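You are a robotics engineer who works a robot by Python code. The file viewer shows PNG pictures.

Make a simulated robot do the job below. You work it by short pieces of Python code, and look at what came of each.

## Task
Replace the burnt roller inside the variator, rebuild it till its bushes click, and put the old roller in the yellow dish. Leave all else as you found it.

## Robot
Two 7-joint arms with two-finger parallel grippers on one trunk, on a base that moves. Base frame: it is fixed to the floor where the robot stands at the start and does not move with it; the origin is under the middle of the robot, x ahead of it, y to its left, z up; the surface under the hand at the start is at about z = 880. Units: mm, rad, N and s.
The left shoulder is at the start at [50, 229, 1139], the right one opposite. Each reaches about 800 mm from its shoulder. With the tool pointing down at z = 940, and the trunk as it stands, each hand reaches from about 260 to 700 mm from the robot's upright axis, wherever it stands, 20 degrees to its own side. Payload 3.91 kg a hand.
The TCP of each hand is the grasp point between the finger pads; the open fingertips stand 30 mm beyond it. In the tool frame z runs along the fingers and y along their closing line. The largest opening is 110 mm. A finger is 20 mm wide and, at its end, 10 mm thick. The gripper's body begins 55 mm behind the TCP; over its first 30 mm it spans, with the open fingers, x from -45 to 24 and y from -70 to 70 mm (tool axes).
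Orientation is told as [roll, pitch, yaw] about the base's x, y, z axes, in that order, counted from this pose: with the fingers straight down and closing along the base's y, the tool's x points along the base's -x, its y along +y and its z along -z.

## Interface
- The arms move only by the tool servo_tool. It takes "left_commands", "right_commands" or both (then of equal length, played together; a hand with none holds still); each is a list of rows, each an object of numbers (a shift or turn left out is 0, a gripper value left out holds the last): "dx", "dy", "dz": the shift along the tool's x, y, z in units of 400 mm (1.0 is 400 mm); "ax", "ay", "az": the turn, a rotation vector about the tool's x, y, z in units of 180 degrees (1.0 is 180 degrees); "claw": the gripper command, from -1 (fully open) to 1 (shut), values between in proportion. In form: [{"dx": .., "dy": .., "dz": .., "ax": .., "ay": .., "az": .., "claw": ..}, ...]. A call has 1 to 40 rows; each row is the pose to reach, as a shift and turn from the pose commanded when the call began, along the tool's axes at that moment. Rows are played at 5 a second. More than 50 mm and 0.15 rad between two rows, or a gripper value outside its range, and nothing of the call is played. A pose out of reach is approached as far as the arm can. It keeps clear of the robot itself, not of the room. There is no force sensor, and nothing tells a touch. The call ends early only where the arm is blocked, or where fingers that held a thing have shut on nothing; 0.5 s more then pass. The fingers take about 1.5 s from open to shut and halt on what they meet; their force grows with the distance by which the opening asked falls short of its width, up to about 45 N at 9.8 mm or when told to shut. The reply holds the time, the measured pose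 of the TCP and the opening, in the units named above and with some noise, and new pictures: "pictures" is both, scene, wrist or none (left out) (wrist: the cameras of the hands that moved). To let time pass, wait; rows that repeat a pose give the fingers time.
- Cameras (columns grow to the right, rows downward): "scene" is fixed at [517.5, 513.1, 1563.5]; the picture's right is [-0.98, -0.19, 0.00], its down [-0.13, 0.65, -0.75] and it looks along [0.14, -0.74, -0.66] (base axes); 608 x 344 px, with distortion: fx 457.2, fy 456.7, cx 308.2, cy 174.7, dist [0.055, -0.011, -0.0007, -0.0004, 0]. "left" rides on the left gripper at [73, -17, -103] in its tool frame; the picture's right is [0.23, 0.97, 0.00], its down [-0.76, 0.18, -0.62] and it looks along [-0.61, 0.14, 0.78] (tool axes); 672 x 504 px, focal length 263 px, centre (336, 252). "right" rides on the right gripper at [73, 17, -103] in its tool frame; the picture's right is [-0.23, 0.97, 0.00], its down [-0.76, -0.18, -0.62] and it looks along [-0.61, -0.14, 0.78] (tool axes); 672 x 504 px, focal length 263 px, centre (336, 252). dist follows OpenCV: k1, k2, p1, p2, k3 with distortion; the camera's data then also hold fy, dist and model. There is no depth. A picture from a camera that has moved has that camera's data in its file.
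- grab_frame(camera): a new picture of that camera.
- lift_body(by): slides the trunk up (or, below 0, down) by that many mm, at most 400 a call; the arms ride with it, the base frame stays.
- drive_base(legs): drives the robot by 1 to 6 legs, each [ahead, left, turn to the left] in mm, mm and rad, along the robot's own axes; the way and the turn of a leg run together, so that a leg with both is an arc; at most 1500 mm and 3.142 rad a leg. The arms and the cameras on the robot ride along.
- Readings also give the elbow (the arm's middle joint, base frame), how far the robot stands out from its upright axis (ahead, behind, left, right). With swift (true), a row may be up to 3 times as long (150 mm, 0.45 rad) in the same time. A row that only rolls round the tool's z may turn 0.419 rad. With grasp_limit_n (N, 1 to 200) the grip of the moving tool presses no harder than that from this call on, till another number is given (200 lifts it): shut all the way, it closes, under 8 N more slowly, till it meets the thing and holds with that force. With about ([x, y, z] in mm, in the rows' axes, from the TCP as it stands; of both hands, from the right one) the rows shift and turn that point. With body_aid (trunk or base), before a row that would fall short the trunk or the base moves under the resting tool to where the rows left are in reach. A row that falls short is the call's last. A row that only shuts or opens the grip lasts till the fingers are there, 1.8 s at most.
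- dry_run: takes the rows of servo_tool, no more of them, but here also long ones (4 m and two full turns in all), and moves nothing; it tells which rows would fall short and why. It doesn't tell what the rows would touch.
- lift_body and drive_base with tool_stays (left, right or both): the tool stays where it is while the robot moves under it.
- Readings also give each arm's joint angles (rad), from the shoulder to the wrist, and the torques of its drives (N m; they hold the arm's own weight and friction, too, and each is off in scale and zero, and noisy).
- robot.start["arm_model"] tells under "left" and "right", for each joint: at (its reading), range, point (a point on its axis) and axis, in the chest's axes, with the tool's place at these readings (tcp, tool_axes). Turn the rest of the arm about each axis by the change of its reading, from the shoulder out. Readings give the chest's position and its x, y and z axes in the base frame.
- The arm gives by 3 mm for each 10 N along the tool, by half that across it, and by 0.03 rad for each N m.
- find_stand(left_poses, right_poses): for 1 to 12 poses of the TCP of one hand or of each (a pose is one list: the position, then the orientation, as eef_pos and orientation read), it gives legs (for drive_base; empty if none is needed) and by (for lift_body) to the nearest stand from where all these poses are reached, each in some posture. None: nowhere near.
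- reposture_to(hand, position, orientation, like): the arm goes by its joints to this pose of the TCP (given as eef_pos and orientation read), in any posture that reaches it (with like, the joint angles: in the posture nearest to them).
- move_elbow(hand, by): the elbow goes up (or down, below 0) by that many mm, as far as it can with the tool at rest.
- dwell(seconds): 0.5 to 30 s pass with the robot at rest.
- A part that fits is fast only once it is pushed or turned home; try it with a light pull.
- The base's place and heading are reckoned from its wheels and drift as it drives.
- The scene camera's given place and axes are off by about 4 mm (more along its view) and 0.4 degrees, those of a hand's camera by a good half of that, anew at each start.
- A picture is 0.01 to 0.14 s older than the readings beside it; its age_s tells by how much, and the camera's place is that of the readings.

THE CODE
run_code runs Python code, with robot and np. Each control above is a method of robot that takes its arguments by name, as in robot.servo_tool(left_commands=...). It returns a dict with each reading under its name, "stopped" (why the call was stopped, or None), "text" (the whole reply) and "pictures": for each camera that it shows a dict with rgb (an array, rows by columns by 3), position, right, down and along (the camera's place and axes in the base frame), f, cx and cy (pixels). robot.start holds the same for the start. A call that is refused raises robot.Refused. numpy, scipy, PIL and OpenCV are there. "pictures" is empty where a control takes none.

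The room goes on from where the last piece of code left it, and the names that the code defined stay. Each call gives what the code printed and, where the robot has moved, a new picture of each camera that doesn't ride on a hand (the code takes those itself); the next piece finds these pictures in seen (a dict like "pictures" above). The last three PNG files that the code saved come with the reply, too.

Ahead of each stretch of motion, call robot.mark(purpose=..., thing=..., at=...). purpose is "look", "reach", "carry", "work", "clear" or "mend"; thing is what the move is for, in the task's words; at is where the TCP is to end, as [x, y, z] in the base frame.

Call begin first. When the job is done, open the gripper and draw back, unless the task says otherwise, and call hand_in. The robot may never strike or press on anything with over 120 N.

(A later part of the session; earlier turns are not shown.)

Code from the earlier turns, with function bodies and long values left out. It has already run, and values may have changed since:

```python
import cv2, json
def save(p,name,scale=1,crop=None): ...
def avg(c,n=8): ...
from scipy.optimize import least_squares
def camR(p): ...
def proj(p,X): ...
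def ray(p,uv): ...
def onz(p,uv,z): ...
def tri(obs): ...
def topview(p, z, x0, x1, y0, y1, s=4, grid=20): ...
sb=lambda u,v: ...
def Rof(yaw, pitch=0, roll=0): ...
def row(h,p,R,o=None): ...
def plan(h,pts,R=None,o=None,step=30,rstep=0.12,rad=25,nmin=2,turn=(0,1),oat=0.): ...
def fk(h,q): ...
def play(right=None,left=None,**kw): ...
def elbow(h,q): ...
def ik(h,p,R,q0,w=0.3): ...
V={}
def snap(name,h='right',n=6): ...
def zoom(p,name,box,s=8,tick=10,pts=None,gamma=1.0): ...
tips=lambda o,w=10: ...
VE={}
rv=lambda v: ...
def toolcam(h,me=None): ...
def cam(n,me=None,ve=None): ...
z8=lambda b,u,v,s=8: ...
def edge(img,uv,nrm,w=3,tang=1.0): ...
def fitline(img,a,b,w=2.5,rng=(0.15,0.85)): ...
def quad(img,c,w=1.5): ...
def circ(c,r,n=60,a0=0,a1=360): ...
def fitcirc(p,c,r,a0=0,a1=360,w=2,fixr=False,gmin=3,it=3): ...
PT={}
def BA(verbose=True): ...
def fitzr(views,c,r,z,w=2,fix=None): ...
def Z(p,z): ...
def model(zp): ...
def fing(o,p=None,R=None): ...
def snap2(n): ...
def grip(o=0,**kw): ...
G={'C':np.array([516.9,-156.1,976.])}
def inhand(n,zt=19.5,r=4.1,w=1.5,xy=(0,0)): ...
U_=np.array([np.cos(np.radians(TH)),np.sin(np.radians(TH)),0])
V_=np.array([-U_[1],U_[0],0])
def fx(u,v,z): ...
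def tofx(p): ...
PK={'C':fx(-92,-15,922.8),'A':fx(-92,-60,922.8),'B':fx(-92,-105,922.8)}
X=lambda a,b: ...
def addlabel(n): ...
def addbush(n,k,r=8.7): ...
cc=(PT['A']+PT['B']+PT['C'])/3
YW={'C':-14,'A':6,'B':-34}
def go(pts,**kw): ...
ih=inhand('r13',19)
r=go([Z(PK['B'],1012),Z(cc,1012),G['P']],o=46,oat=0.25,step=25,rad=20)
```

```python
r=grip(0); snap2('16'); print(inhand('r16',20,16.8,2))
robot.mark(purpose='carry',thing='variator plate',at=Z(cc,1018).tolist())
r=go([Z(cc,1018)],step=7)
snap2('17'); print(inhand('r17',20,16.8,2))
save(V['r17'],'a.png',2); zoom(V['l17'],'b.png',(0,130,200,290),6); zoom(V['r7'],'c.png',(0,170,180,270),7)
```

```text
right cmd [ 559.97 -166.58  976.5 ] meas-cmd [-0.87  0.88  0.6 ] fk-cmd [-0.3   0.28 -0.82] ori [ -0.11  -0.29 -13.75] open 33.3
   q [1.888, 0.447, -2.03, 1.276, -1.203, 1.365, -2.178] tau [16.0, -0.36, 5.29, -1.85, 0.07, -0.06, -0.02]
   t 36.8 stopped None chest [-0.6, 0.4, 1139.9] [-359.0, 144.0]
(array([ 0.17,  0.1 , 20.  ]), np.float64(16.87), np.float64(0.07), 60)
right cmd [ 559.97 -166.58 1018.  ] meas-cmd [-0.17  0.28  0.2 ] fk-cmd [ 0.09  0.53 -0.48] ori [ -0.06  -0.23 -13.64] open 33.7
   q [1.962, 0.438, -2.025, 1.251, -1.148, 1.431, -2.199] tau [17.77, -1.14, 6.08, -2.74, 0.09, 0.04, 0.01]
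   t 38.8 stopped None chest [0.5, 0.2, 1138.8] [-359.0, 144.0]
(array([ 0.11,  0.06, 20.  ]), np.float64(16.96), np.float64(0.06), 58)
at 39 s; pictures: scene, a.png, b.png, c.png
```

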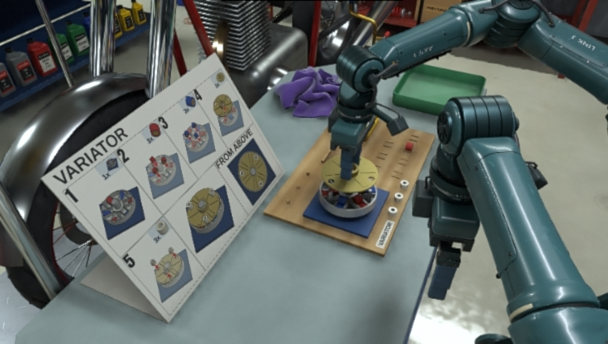

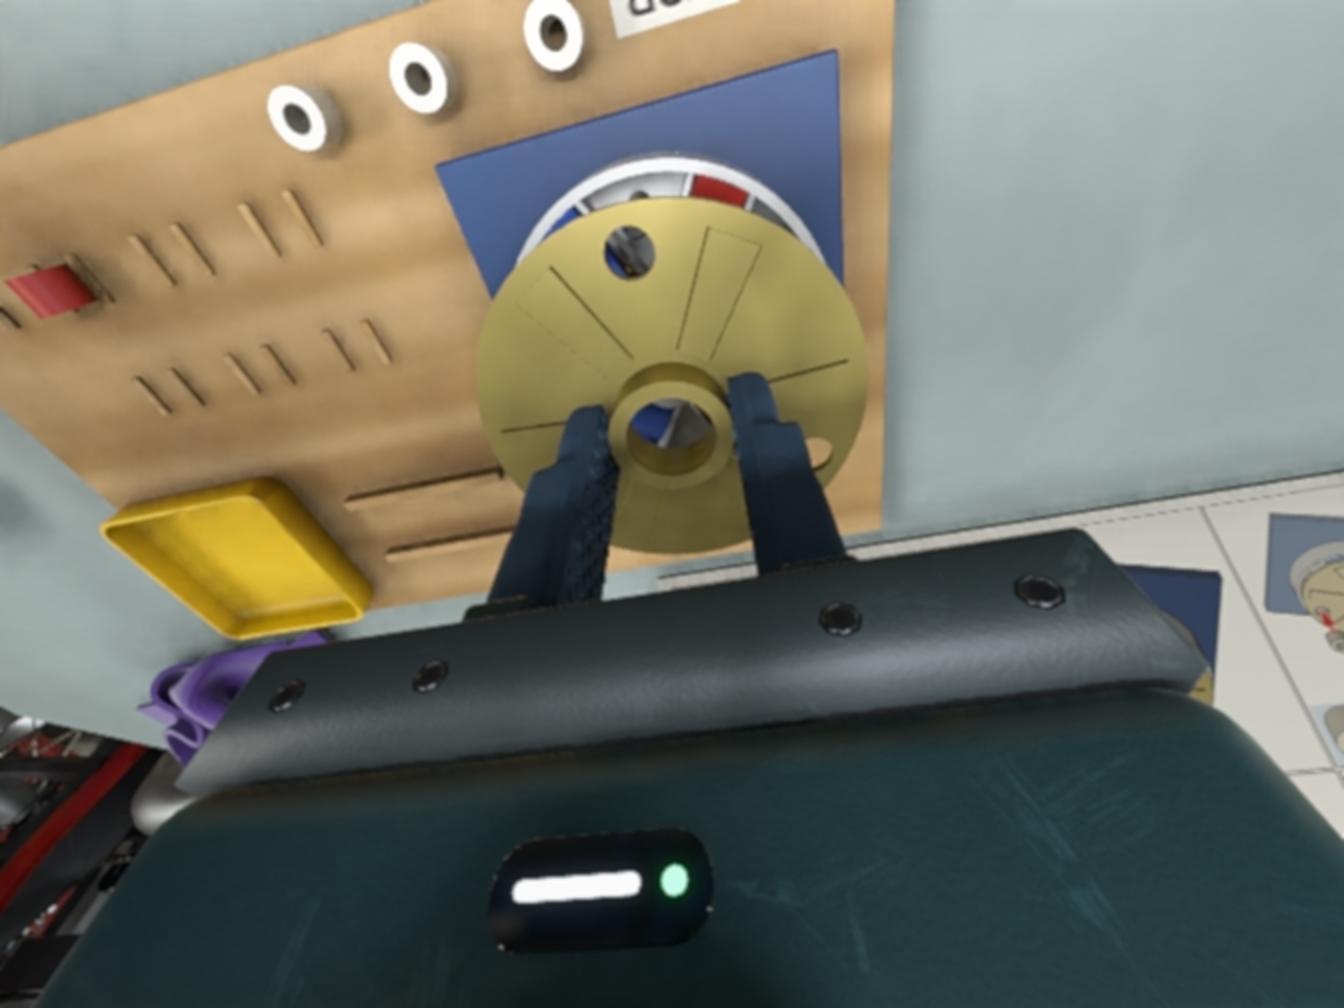

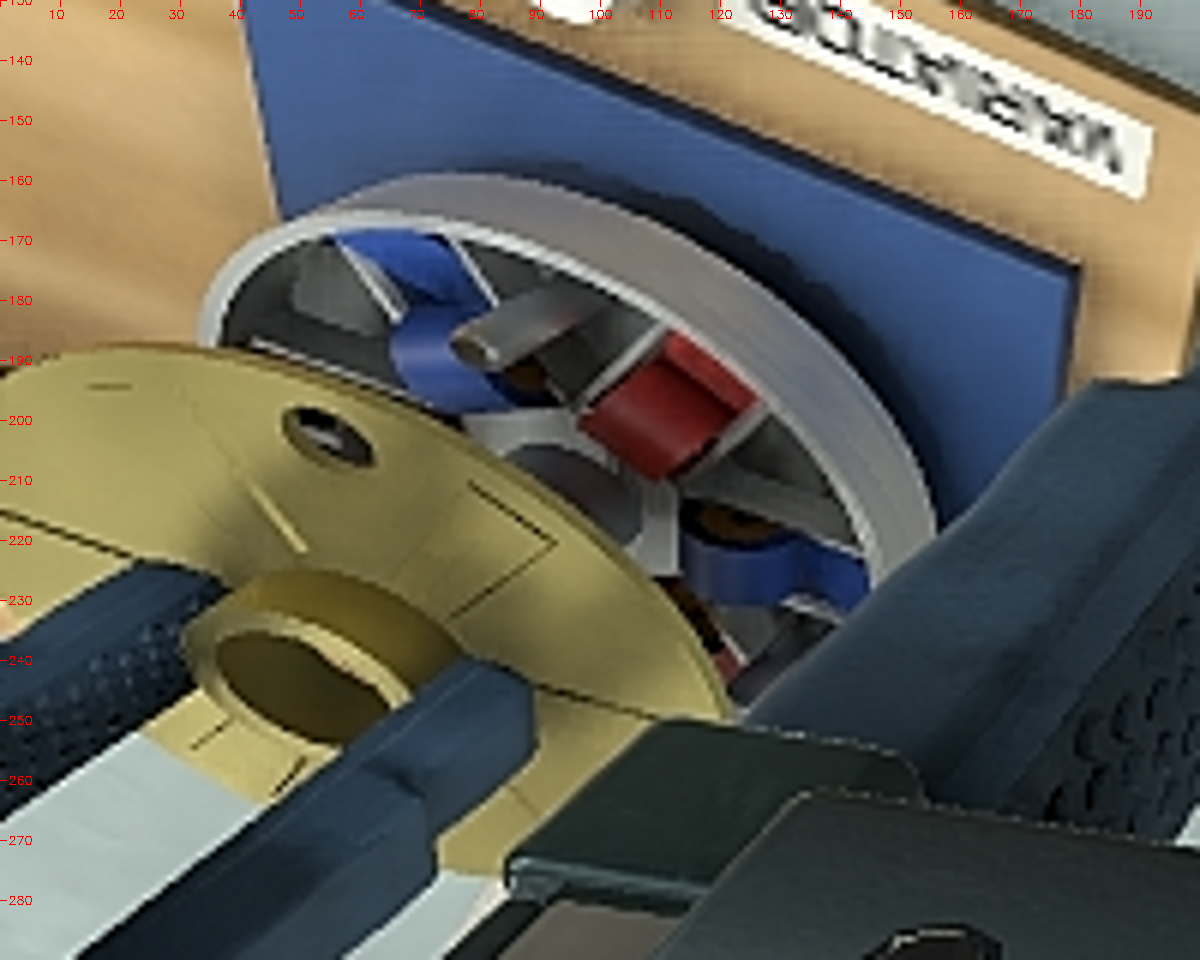

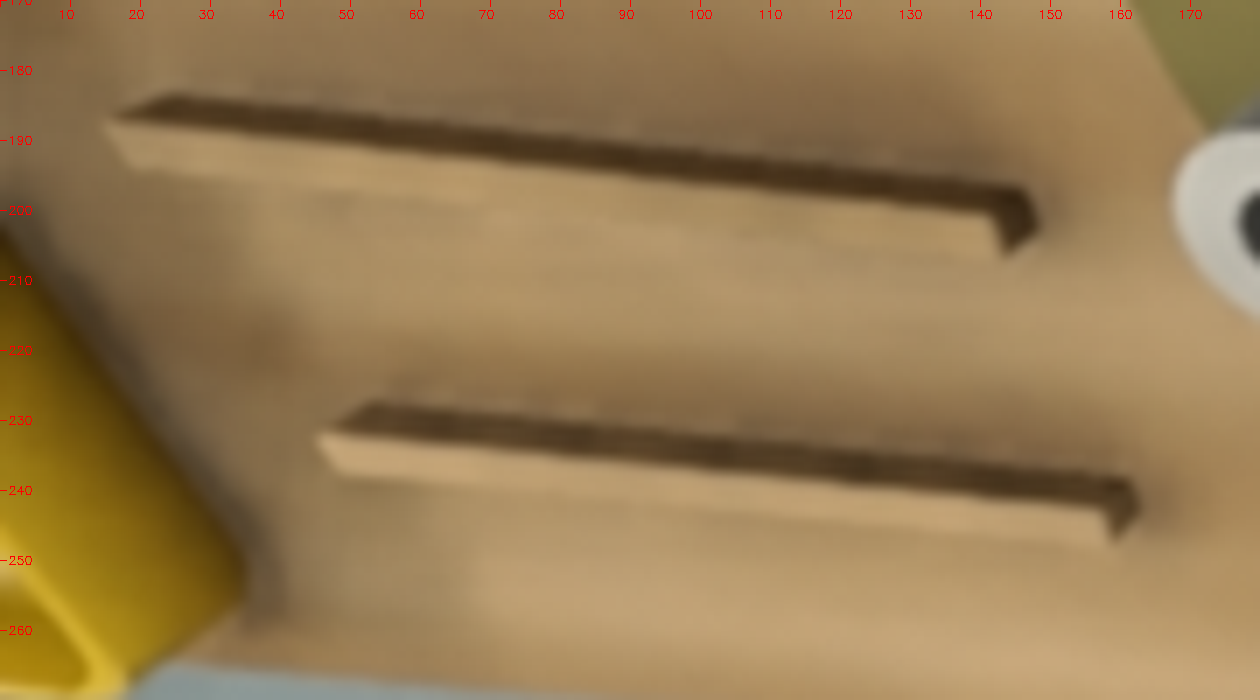

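```python
p=cam('r7'); zz=lambda u,v:(u/7,170+v/7); ZB=892.3
def vert(p,uvb,uvt,z):
    b=onz(p,uvb,z); s=least_squares(lambda h:proj(p,b+[0,0,h[0]])-uvt,[5.]); return tofx(b),s.x,s.fun
for b,t in [((172,94),(104,121)),((1026,187),(990,212)),((375,402),(316,431)),((1130,478),(1102,511)),((1040,228),(1003,258))]:
    print(vert(p,zz(*b),zz(*t),ZB))
print('dish foot',tofx(onz(p,zz(0,228),ZB)),tofx(onz(p,zz(240,560),ZB)))
p=cam('r17')
for uv in [(258,487),(103,527),(232,638),(362,617)]: print('dish rim',[tofx(onz(p,np.array(uv)/2,z)) for z in (910,915)])
p=cam('r9'); print('rim r9',[tofx(onz(p,np.array((88,501))/2,z)) for z in (910,915)])
print('plate top/hole',inhand('r17',32,5.7,2,xy=(45,0)),inhand('r16',32,5.7,2,xy=(45,0)))
print('hub bore',inhand('r17',20,11.8,1.5))
p=cam('r17'); 
for zt in (33,34,35,36,37,38): print(zt,fitcirc(p,p['tp']+p['tR']@[0,0,zt],11.8,-70,40,w=2.5,fixr=True)[0]-p['tp'])
```

```text
(array([  58.34, -192.03,  892.3 ]), array([7.48]), array([0.21, 0.47]))
(array([  58.73, -104.58,  892.3 ]), array([6.49]), array([0.31, 0.38]))
(array([  97.95, -191.87,  892.3 ]), array([7.62]), array([0.64, 0.97]))
(array([  98.66, -104.69,  892.3 ]), array([6.72]), array([-0.11, -0.1 ]))
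(array([  63.83, -104.67,  892.3 ]), array([7.1]), array([0.12, 0.14]))
dish foot [  77.99 -221.14  892.3 ] [ 126.08 -222.41  892.3 ]
dish rim [array([  33.06, -219.61,  910.  ]), array([  30.53, -213.97,  915.  ])]
dish rim [array([  37.32, -318.53,  910.  ]), array([  34.69, -310.54,  915.  ])]
dish rim [array([ 133.75, -321.37,  910.  ]), array([ 128.82, -313.31,  915.  ])]
dish rim [array([ 133.99, -227.65,  910.  ]), array([ 129.06, -221.82,  915.  ])]
rim r9 [array([ 135.2 , -227.15,  910.  ]), array([ 130.42, -220.59,  915.  ])]
plate top/hole (array([44.85,  0.17, 32.  ]), np.float64(5.96), np.float64(0.04), 60) (array([44.81,  0.06, 32.  ]), np.float64(5.91), np.float64(0.05), 60)
hub bore (array([ 0.02,  0.09, 20.  ]), np.float64(12.19), np.float64(0.05), 60)
33 [ -0.52   0.67 -33.  ]
34 [  0.07   0.41 -34.  ]
35 [  0.66   0.14 -35.  ]
36 [  1.25  -0.13 -36.  ]
37 [  1.84  -0.4  -37.  ]
38 [  2.42  -0.68 -38.  ]
at 39 s; pictures: none, as the robot has not moved
```

```python
PK['P']=fx(81.2,-148.3,933.6)
robot.mark(purpose='carry',thing='variator plate',at=PK['P'].tolist())
r=go([Z(PK['P'],1018),PK['P']],step=22,rad=30)
snap2('18'); print(inhand('r18',20,16.8,2),inhand('r18',32,5.9,2,xy=(45,0)))
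S3=avg('scene',10); S3['h']='scene'; V['s3']=S3
save(V['r18'],'a.png',2); zoom(V['l18'],'b.png',(20,145,170,265),8,gamma=.7); zoom(S3,'c.png',(300,130,400,230),10)
```

```text
right cmd [ 603.54 -329.94  933.6 ] meas-cmd [ 0.16 -0.36  1.2 ] fk-cmd [0.55 0.14 1.84] ori [ -0.11  -0.11 -14.15] open 33.7
   q [1.759, 0.593, -2.061, 0.93, -1.211, 1.365, -2.634] tau [15.25, -1.33, 4.57, -1.9, 0.07, -0.06, -0.12]
   t 42.4 stopped None chest [0.0, 0.5, 1138.8] [-359.0, 144.0]
(array([ 0.08,  0.09, 20.  ]), np.float64(16.96), np.float64(0.1), 59) (array([44.79,  0.16, 32.  ]), np.float64(6.0), np.float64(0.02), 60)
at 42 s; pictures: scene, a.png, b.png, c.png
```

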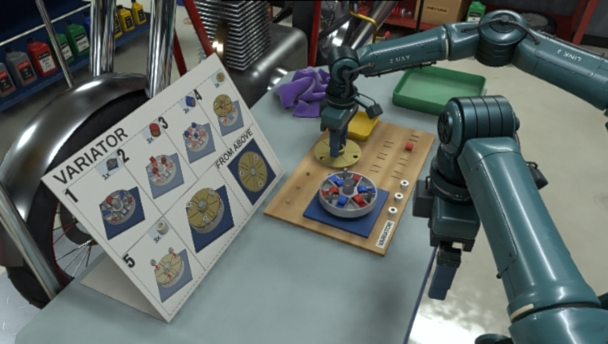

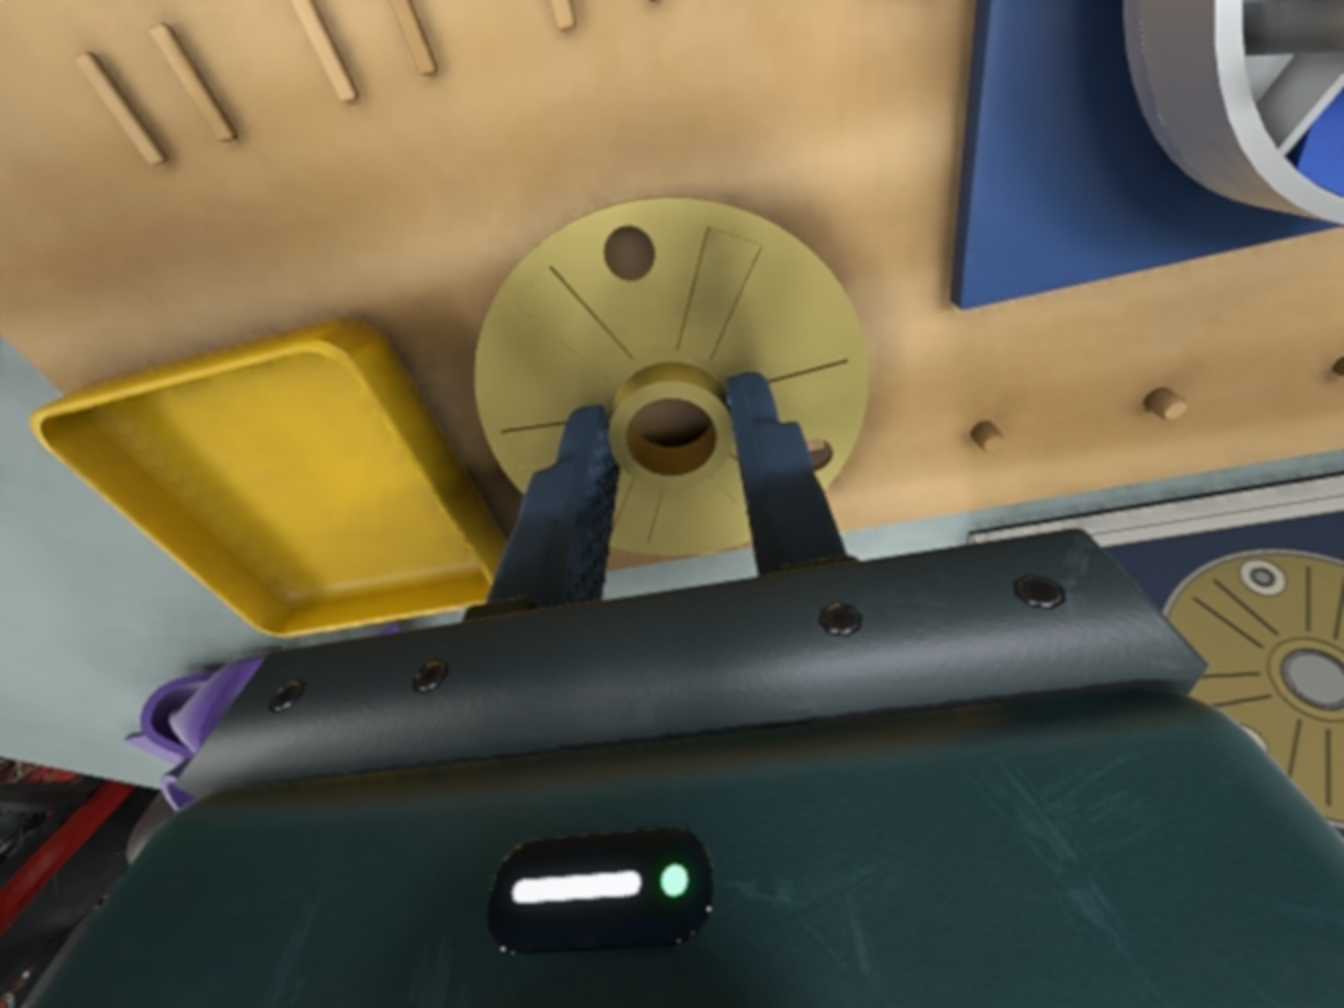

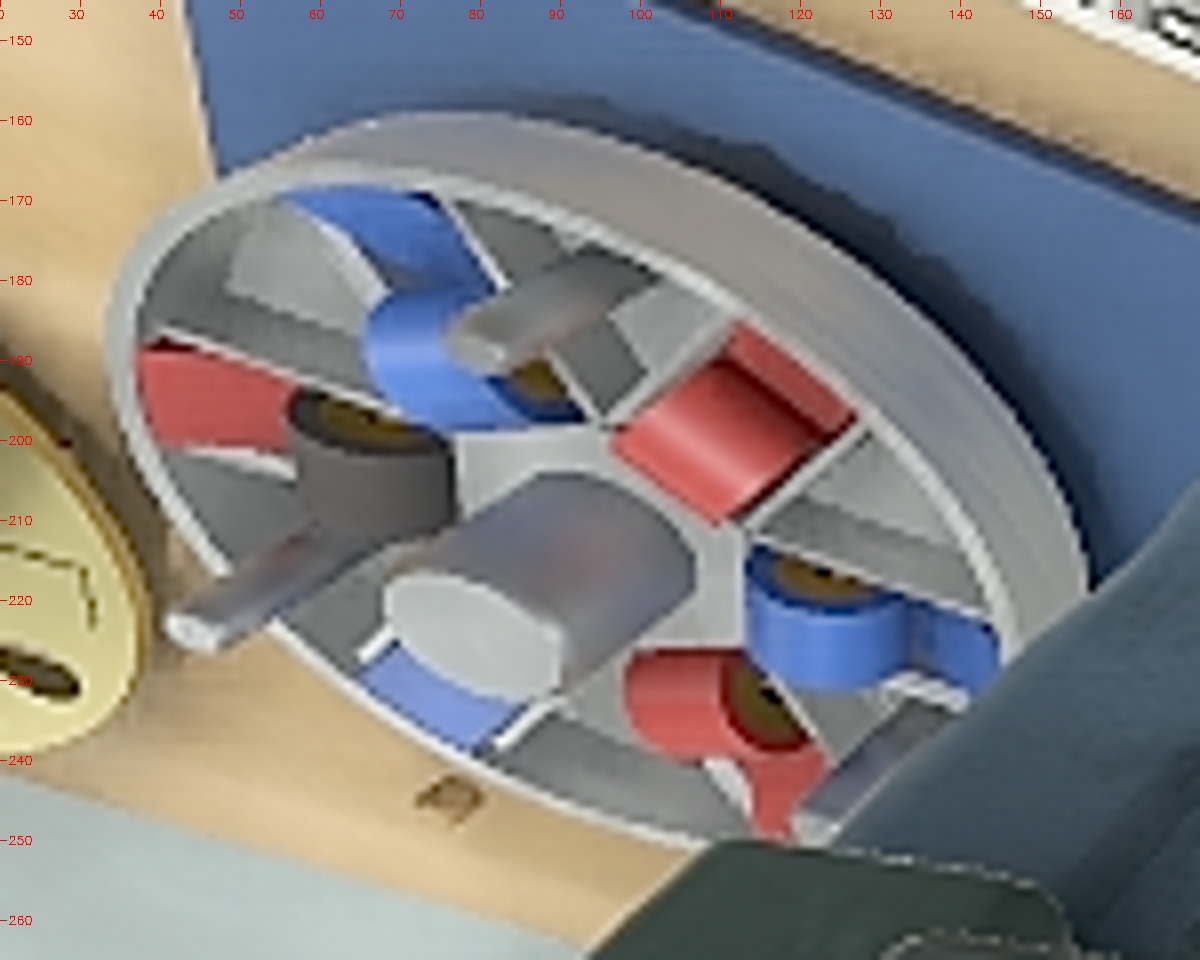

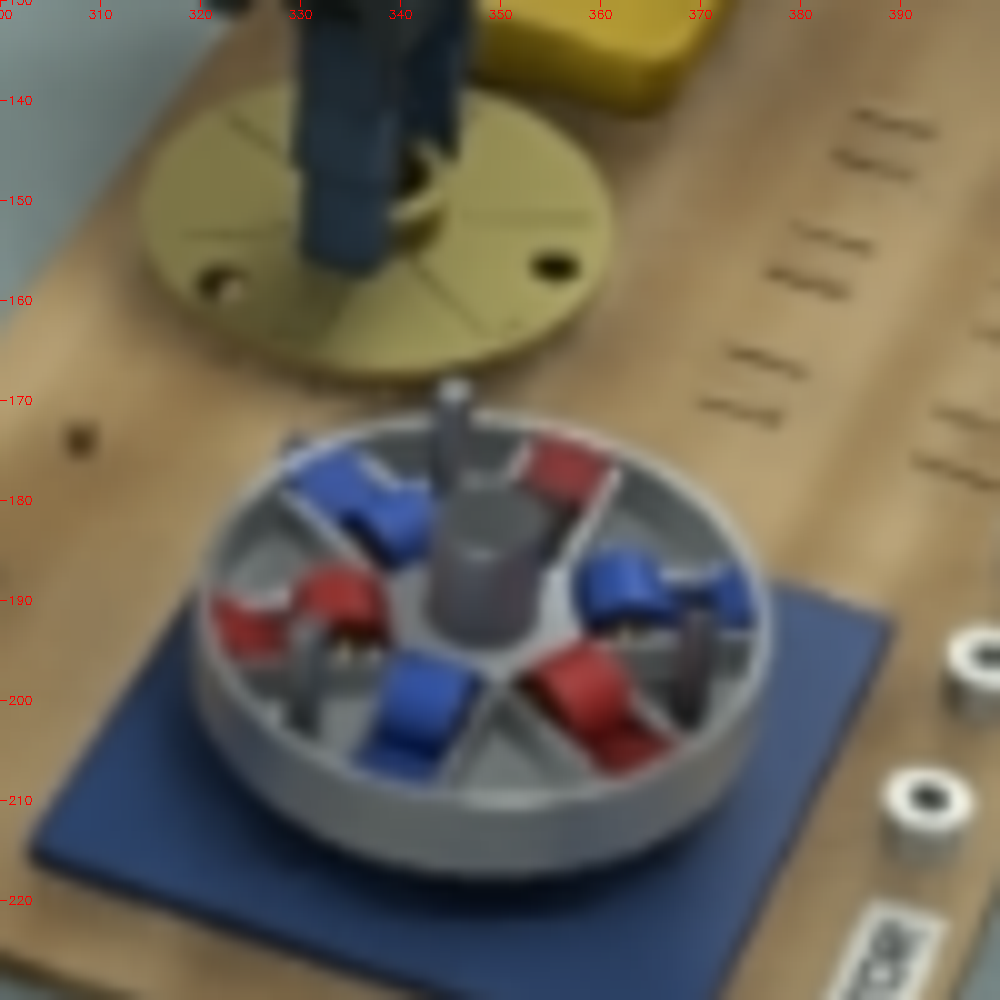

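```python
robot.mark(purpose='clear',thing='variator plate',at=Z(PK['P'],934.8).tolist())
r=play(right=[(Z(PK['P'],934.8),Rof(-14),46)])
snap('r19'); print(inhand('r19',20,16.8,2),inhand('r19',32,5.9,2,xy=(45,0)))
T=fx(0,-32,1012)
robot.mark(purpose='reach',thing='burnt roller',at=T.tolist())
r=go([Z(PK['P'],1012),T],R=Rof(-40),step=25,rad=35,turn=(0.3,1))
snap('r20',n=12); snap('l20','left',10); VE['l20']=VE['l1']
save(V['r20'],'a.png',2); zoom(V['r20'],'b.png',(260,50,450,250),6,gamma=.7)
```

```text
right cmd [ 603.54 -329.94  934.8 ] meas-cmd [-0.74 -0.16 -1.  ] fk-cmd [ 0.22 -0.2  -0.17] ori [ -0.11  -0.06 -14.15] open 46.3
   q [1.758, 0.595, -2.061, 0.932, -1.211, 1.363, -2.632] tau [16.75, -0.5, 4.42, -1.63, 0.02, -0.11, -0.03]
   t 43.0 stopped None chest [0.3, 0.3, 1138.7] [-359.0, 144.0]
(array([-0.73, -0.16, 20.  ]), np.float64(17.11), np.float64(0.08), 56) (array([44.43, -0.04, 32.  ]), np.float64(6.07), np.float64(0.02), 60)
right cmd [ 552.36 -197.66 1012.  ] meas-cmd [ 0.74  1.56 -0.8 ] fk-cmd [ 0.29  0.2  -0.17] ori [  0.11  -0.17 -40.05] open 46.3
   q [1.986, 0.522, -2.065, 1.319, -1.154, 1.405, -1.768] tau [15.19, -1.57, 5.78, -2.44, 0.07, 0.0, -0.06]
   t 45.9 stopped None chest [-0.9, 0.2, 1139.9] [-359.0, 144.0]
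at 46 s; pictures: scene, a.png, b.png
```

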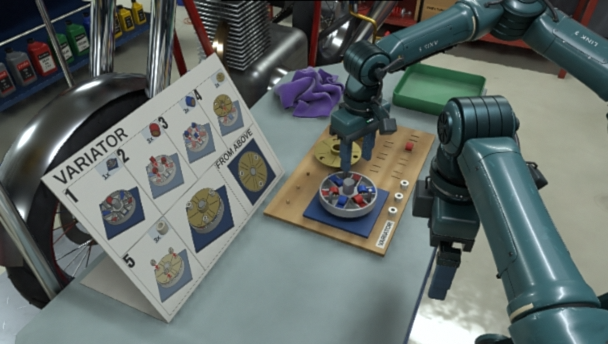

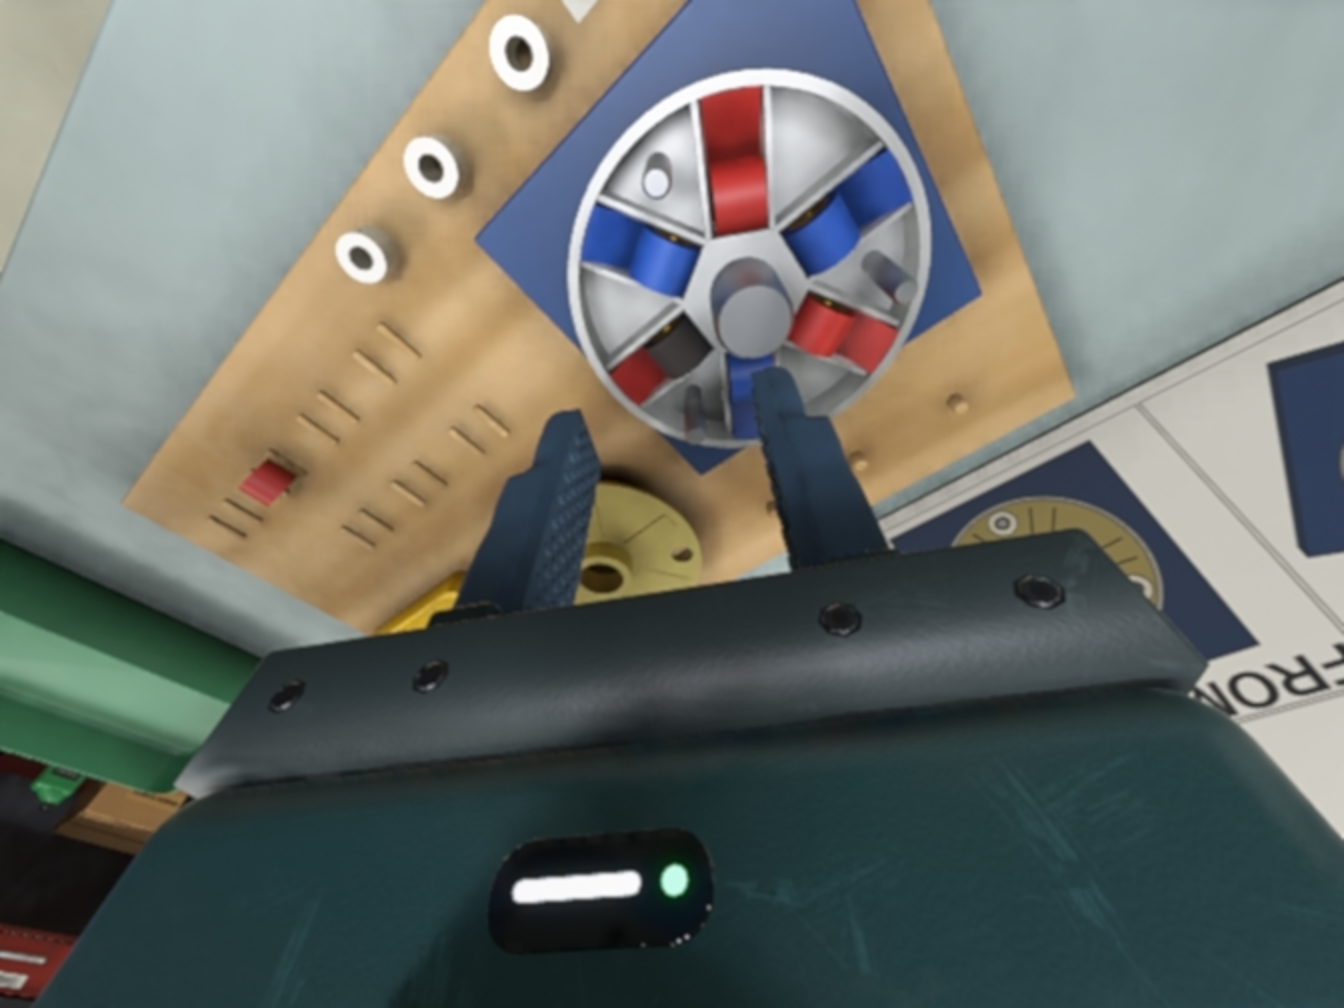

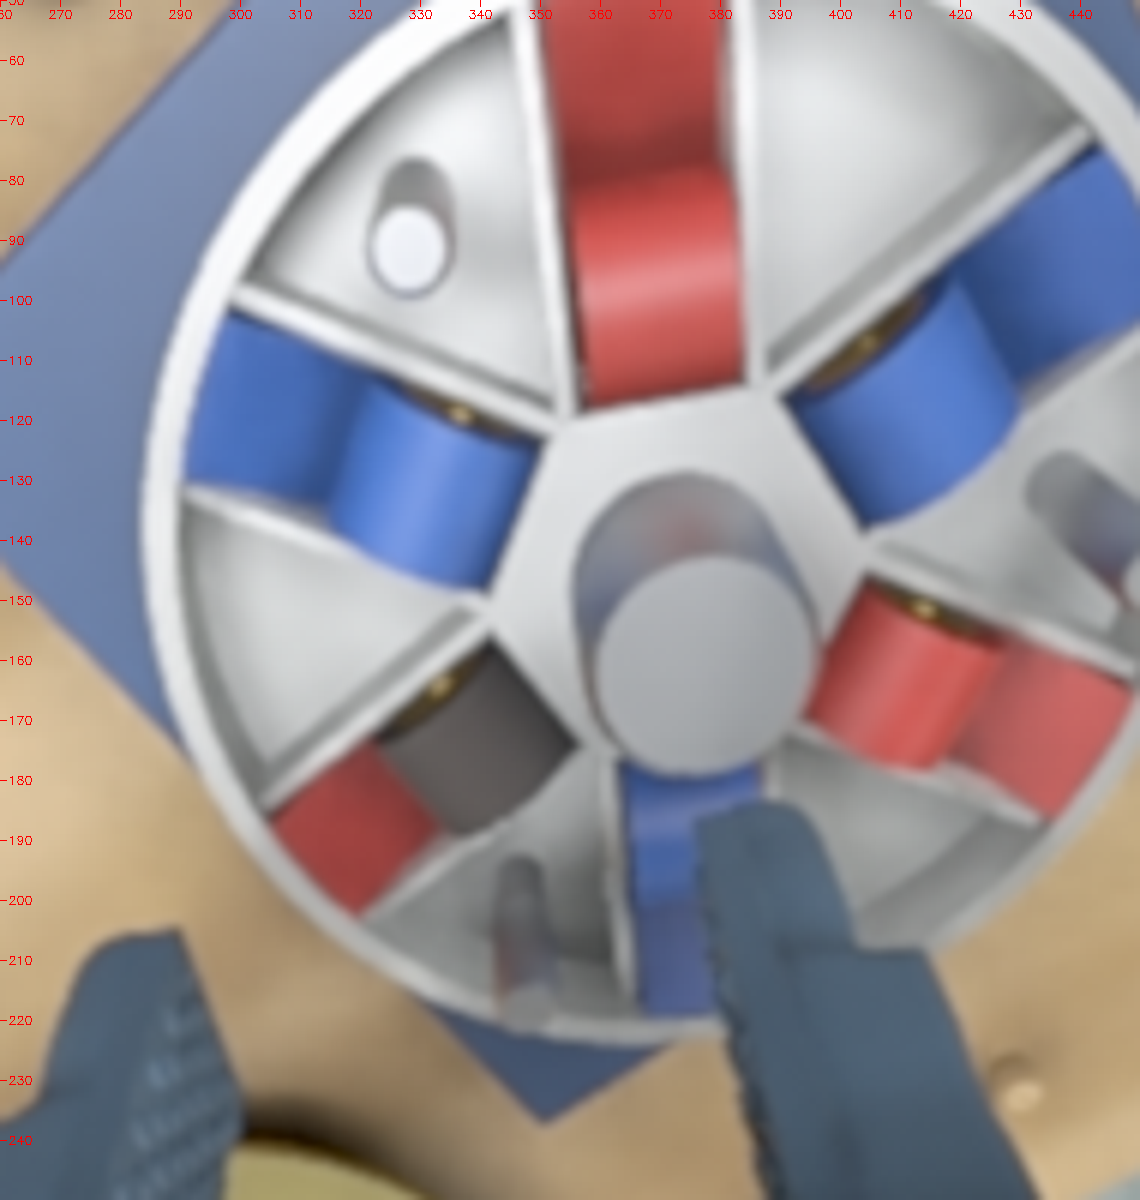

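```python
pl_=cam('l18'); pr_=cam('r20'); a=lambda u,v:(20+u/8,145+v/8); b=lambda u,v:(260+u/6,50+v/6)
for nm,ua,ub in [('hex1',(600,420),(563,425)),('hex2',(738,528),(765,390)),('burnt end',(372,412),(440,686)),('blue end',(828,572),(868,345)),('red end',(768,695),(925,608)),('wall end',(163,332),(265,812)),('pinC',(478,345),(408,250)),('pinB',(195,631),(523,1008)),('shaft',(474,637),(706,665)),('pinCfoot',(620,270),(415,195))]:
    X_,e=tri([(pl_,a(*ua)),(pr_,b(*ub))]); print(nm,tofx(X_),np.hypot(*tofx(X_)[:2]).round(1),e)
print('ring outer',fitzr([('r20',0,360),('l18',-170,-80),('l18',-60,30)],cc,58,934))
print('ring inner',fitzr([('r20',60,270),('l18',80,270)],cc,54.5,934))
print('pin',fitcirc(cam('r11'),Z(PT['C'],953),3.2,w=2),fitcirc(cam('r11'),Z(PT['C'],952),3.9,w=1))
def roller(ang,rc,zc,R=10,L=16,n=36):
    er=np.cos(np.radians(ang))*U_+np.sin(np.radians(ang))*V_; et=np.cross([0,0,1],er); t=np.linspace(0,2*np.pi,n,endpoint=False)
    return np.vstack([Z(cc,zc)+rc*er+s*L/2*et+R*(np.outer(np.cos(t),er)+np.outer(np.sin(t),[0,0,1])) for s in(-1,1)])
M=np.vstack([roller(an,28,931) for an in range(30,360,60)])
zoom(V['l18'],'a.png',(30,155,160,260),10,gamma=.7,pts=proj(pl_,M)); zoom(V['r20'],'b.png',(280,60,450,230),7,gamma=.7,pts=proj(pr_,M))
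zoom(V['r14'],'c.png',(120,255,200,315),14,gamma=.7)
```

```text
hex1 [-21.07  -0.54 932.59] 21.1 [array([0.2, 0.2]), array([-0.4, -0. ])]
hex2 [-11.07  17.51 933.92] 20.7 [array([0.3, 0.4]), array([-0.9, -0.1])]
burnt end [ -8.25 -28.48 933.15] 29.6 [array([0.7, 0.5]), array([-1.1,  0. ])]
blue end [ -7.33  28.18 932.27] 29.1 [array([0.1, 0.2]), array([-0.4, -0. ])]
red end [ 19.84  20.26 933.56] 28.4 [array([-0.2, -0.3]), array([0.6, 0.1])]
wall end [ -8.79 -54.71 931.77] 55.4 [array([-0.2, -0.1]), array([ 0.3, -0. ])]
pinC [-44.91  -0.6  952.98] 44.9 [array([-0.1, -0.1]), array([ 0.2, -0. ])]
pinB [ 22.23 -39.39 954.08] 45.2 [array([-0.2, -0.2]), array([0.4, 0. ])]
shaft [ -0.48   0.09 959.99] 0.5 [array([0., 0.]), array([-0., -0.])]
pinCfoot [-45.97   0.77 929.58] 46.0 [array([-0.3, -0.3]), array([ 0.6, -0. ])]
ring outer (array([934.1 ,  58.29]), np.float64(0.52), 73)
ring inner (array([937.07,  54.73]), np.float64(0.13), 57)
pin (array([ 516.45, -155.62,  953.  ]), np.float64(3.212395673105884), np.float64(0.02804080489534977), 60) (array([ 516.48, -156.15,  952.  ]), np.float64(3.617532319428783), np.float64(0.11451499188636216), 39)
at 46 s; pictures: a.png, b.png, c.png
```

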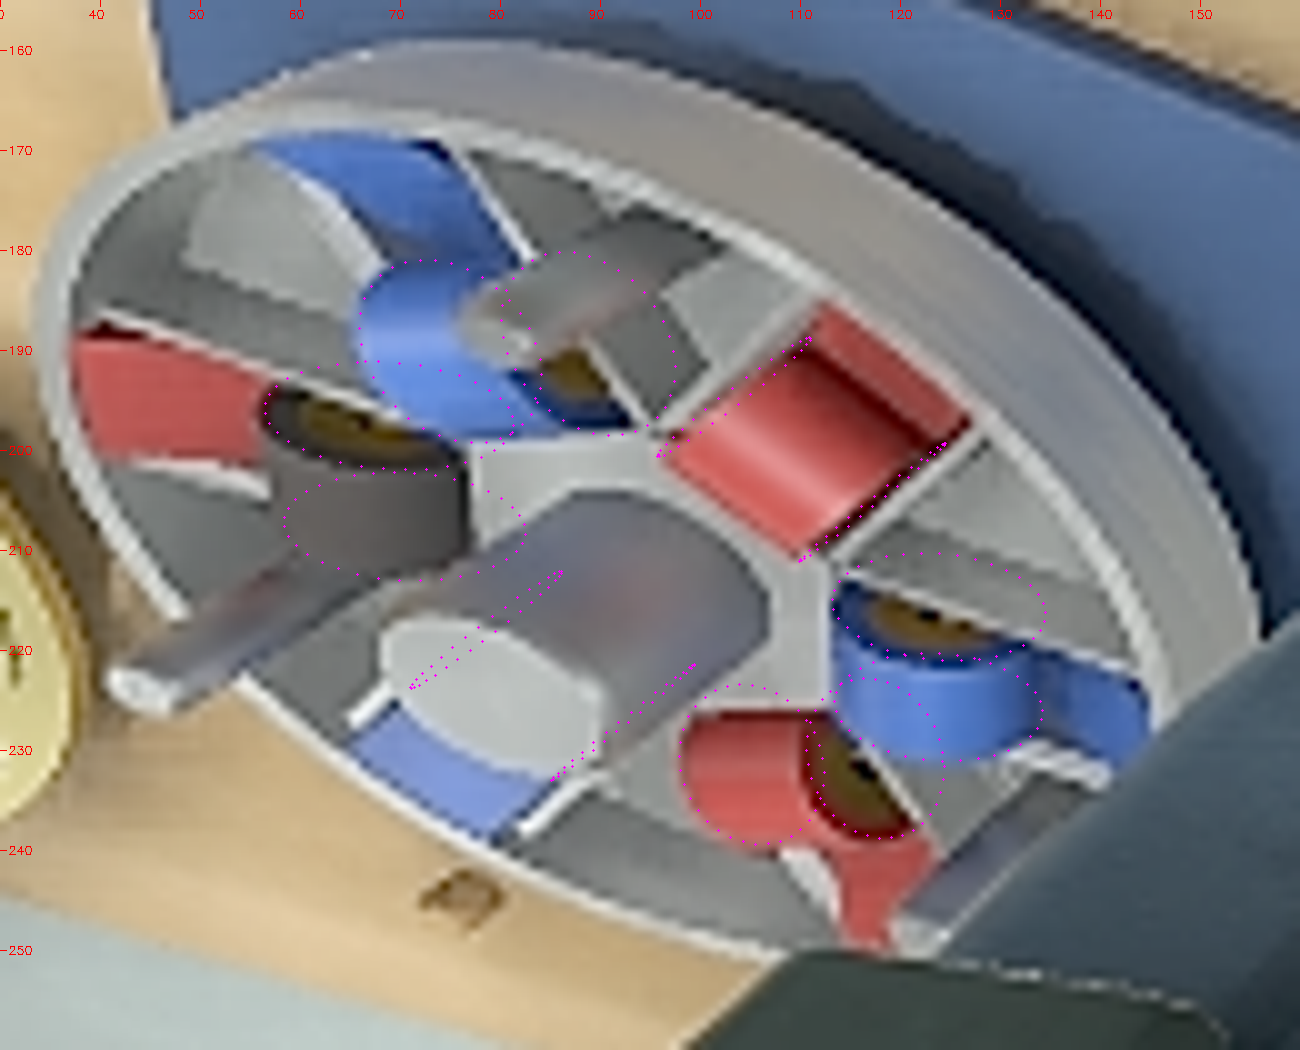

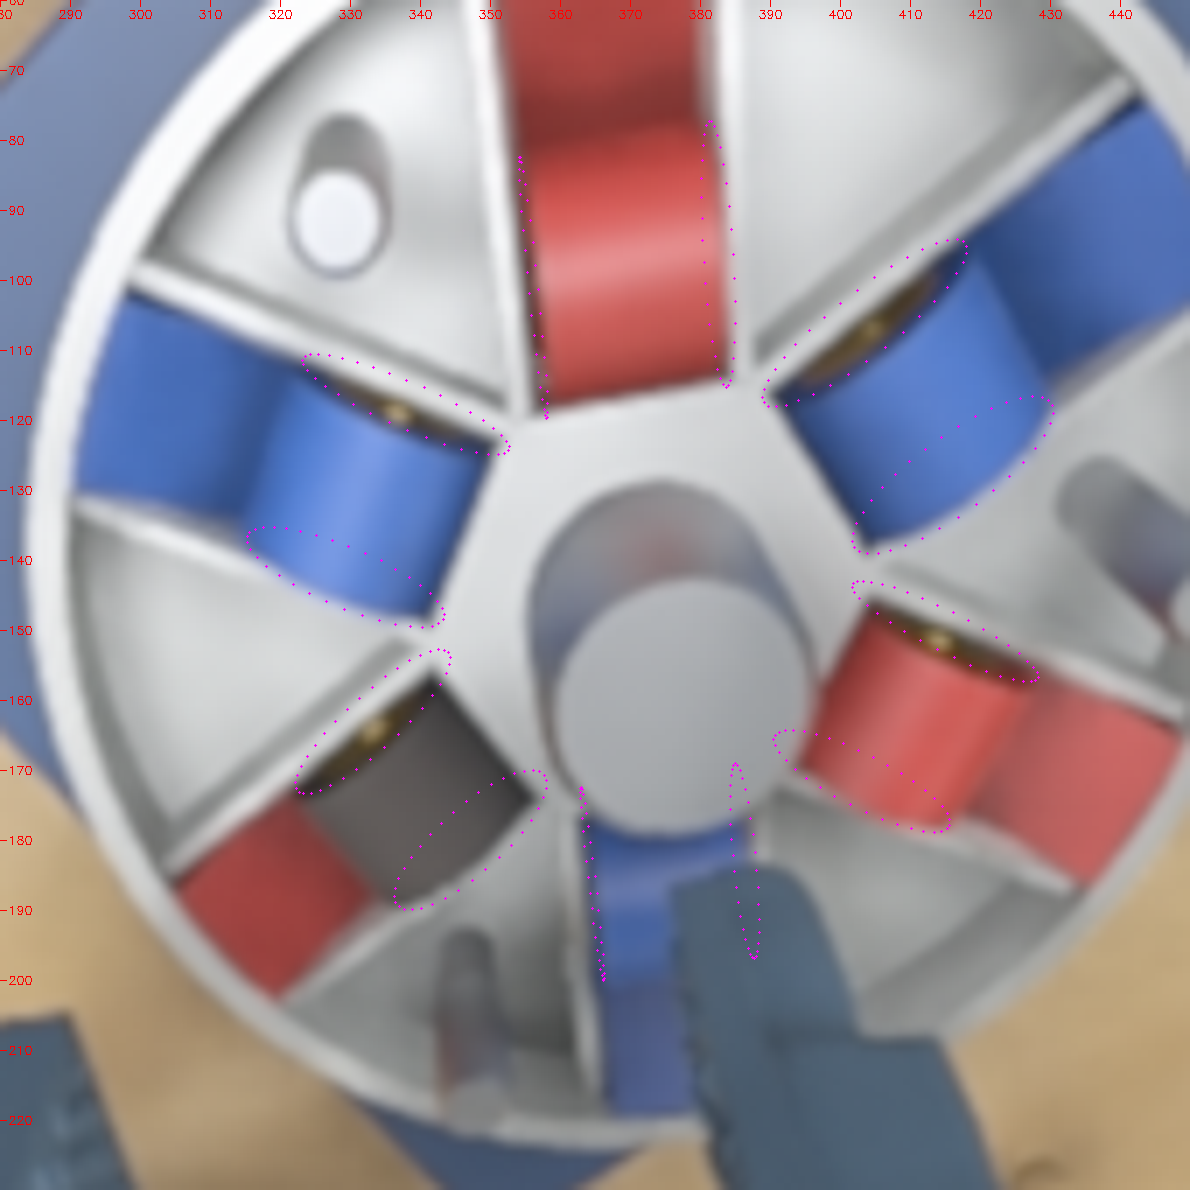

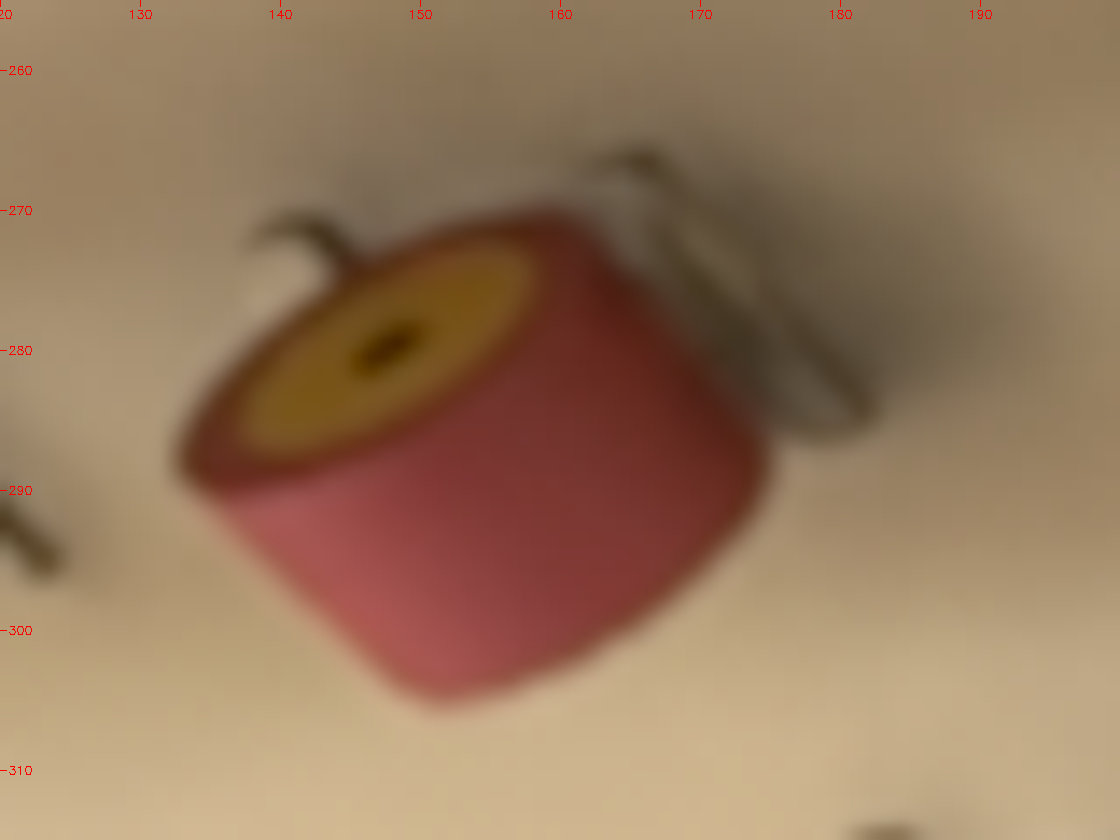

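```python
def planeview(p,O,e1,e2,r1,r2,s=12,grid=5,gamma=.6):
    A,B=np.meshgrid(r1[0]+(np.arange(int((r1[1]-r1[0])*s))+.5)/s,r2[0]+(np.arange(int((r2[1]-r2[0])*s))+.5)/s)
    uv=proj(p,np.array(O)+A[...,None]*np.array(e1)+B[...,None]*np.array(e2)).astype(np.float32)-0.5
    im=cv2.remap(np.asarray(p['rgb']).astype(np.float32),uv[...,0],uv[...,1],cv2.INTER_CUBIC)
    im=np.ascontiguousarray((255*(np.clip(im,0,255)/255)**gamma).astype(np.uint8))
    for x in range(int(np.ceil(r1[0]/grid))*grid,int(r1[1])+1,grid):
        cv2.putText(im,str(x),(int((x-r1[0])*s)-8,12),0,0.4,(255,0,0),1)
        for y in range(int(np.ceil(r2[0]/grid))*grid,int(r2[1])+1,grid):
            cv2.drawMarker(im,(int((x-r1[0])*s),int((y-r2[0])*s)),(255,255,0),cv2.MARKER_CROSS,5,1); cv2.putText(im,str(y),(2,int((y-r2[0])*s)+4),0,0.4,(255,0,0),1)
    return im
t=dict(toolcam('right'),rgb=V['r13']['rgb']); t2=dict(toolcam('left'),rgb=V['l20']['rgb']); t3=dict(toolcam('right'),rgb=V['r20']['rgb'])
save(np.hstack([planeview(t,[9.7,7.65,30],[0,1,0],[0,0,-1],(-5,25),(-5,60),14),planeview(t3,[9.7,23.15,30],[0,1,0],[0,0,-1],(-5,25),(-5,60),14),planeview(t2,[9.7,55,30],[0,1,0],[0,0,-1],(-5,25),(-5,60),14)]),'a.png')
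zoom(V['l20'],'b.png',(0,170,130,300),8,gamma=.6); zoom(V['l20'],'c.png',(130,160,260,280),8,gamma=.6)
```

```text
at 46 s; pictures: a.png, b.png, c.png
```

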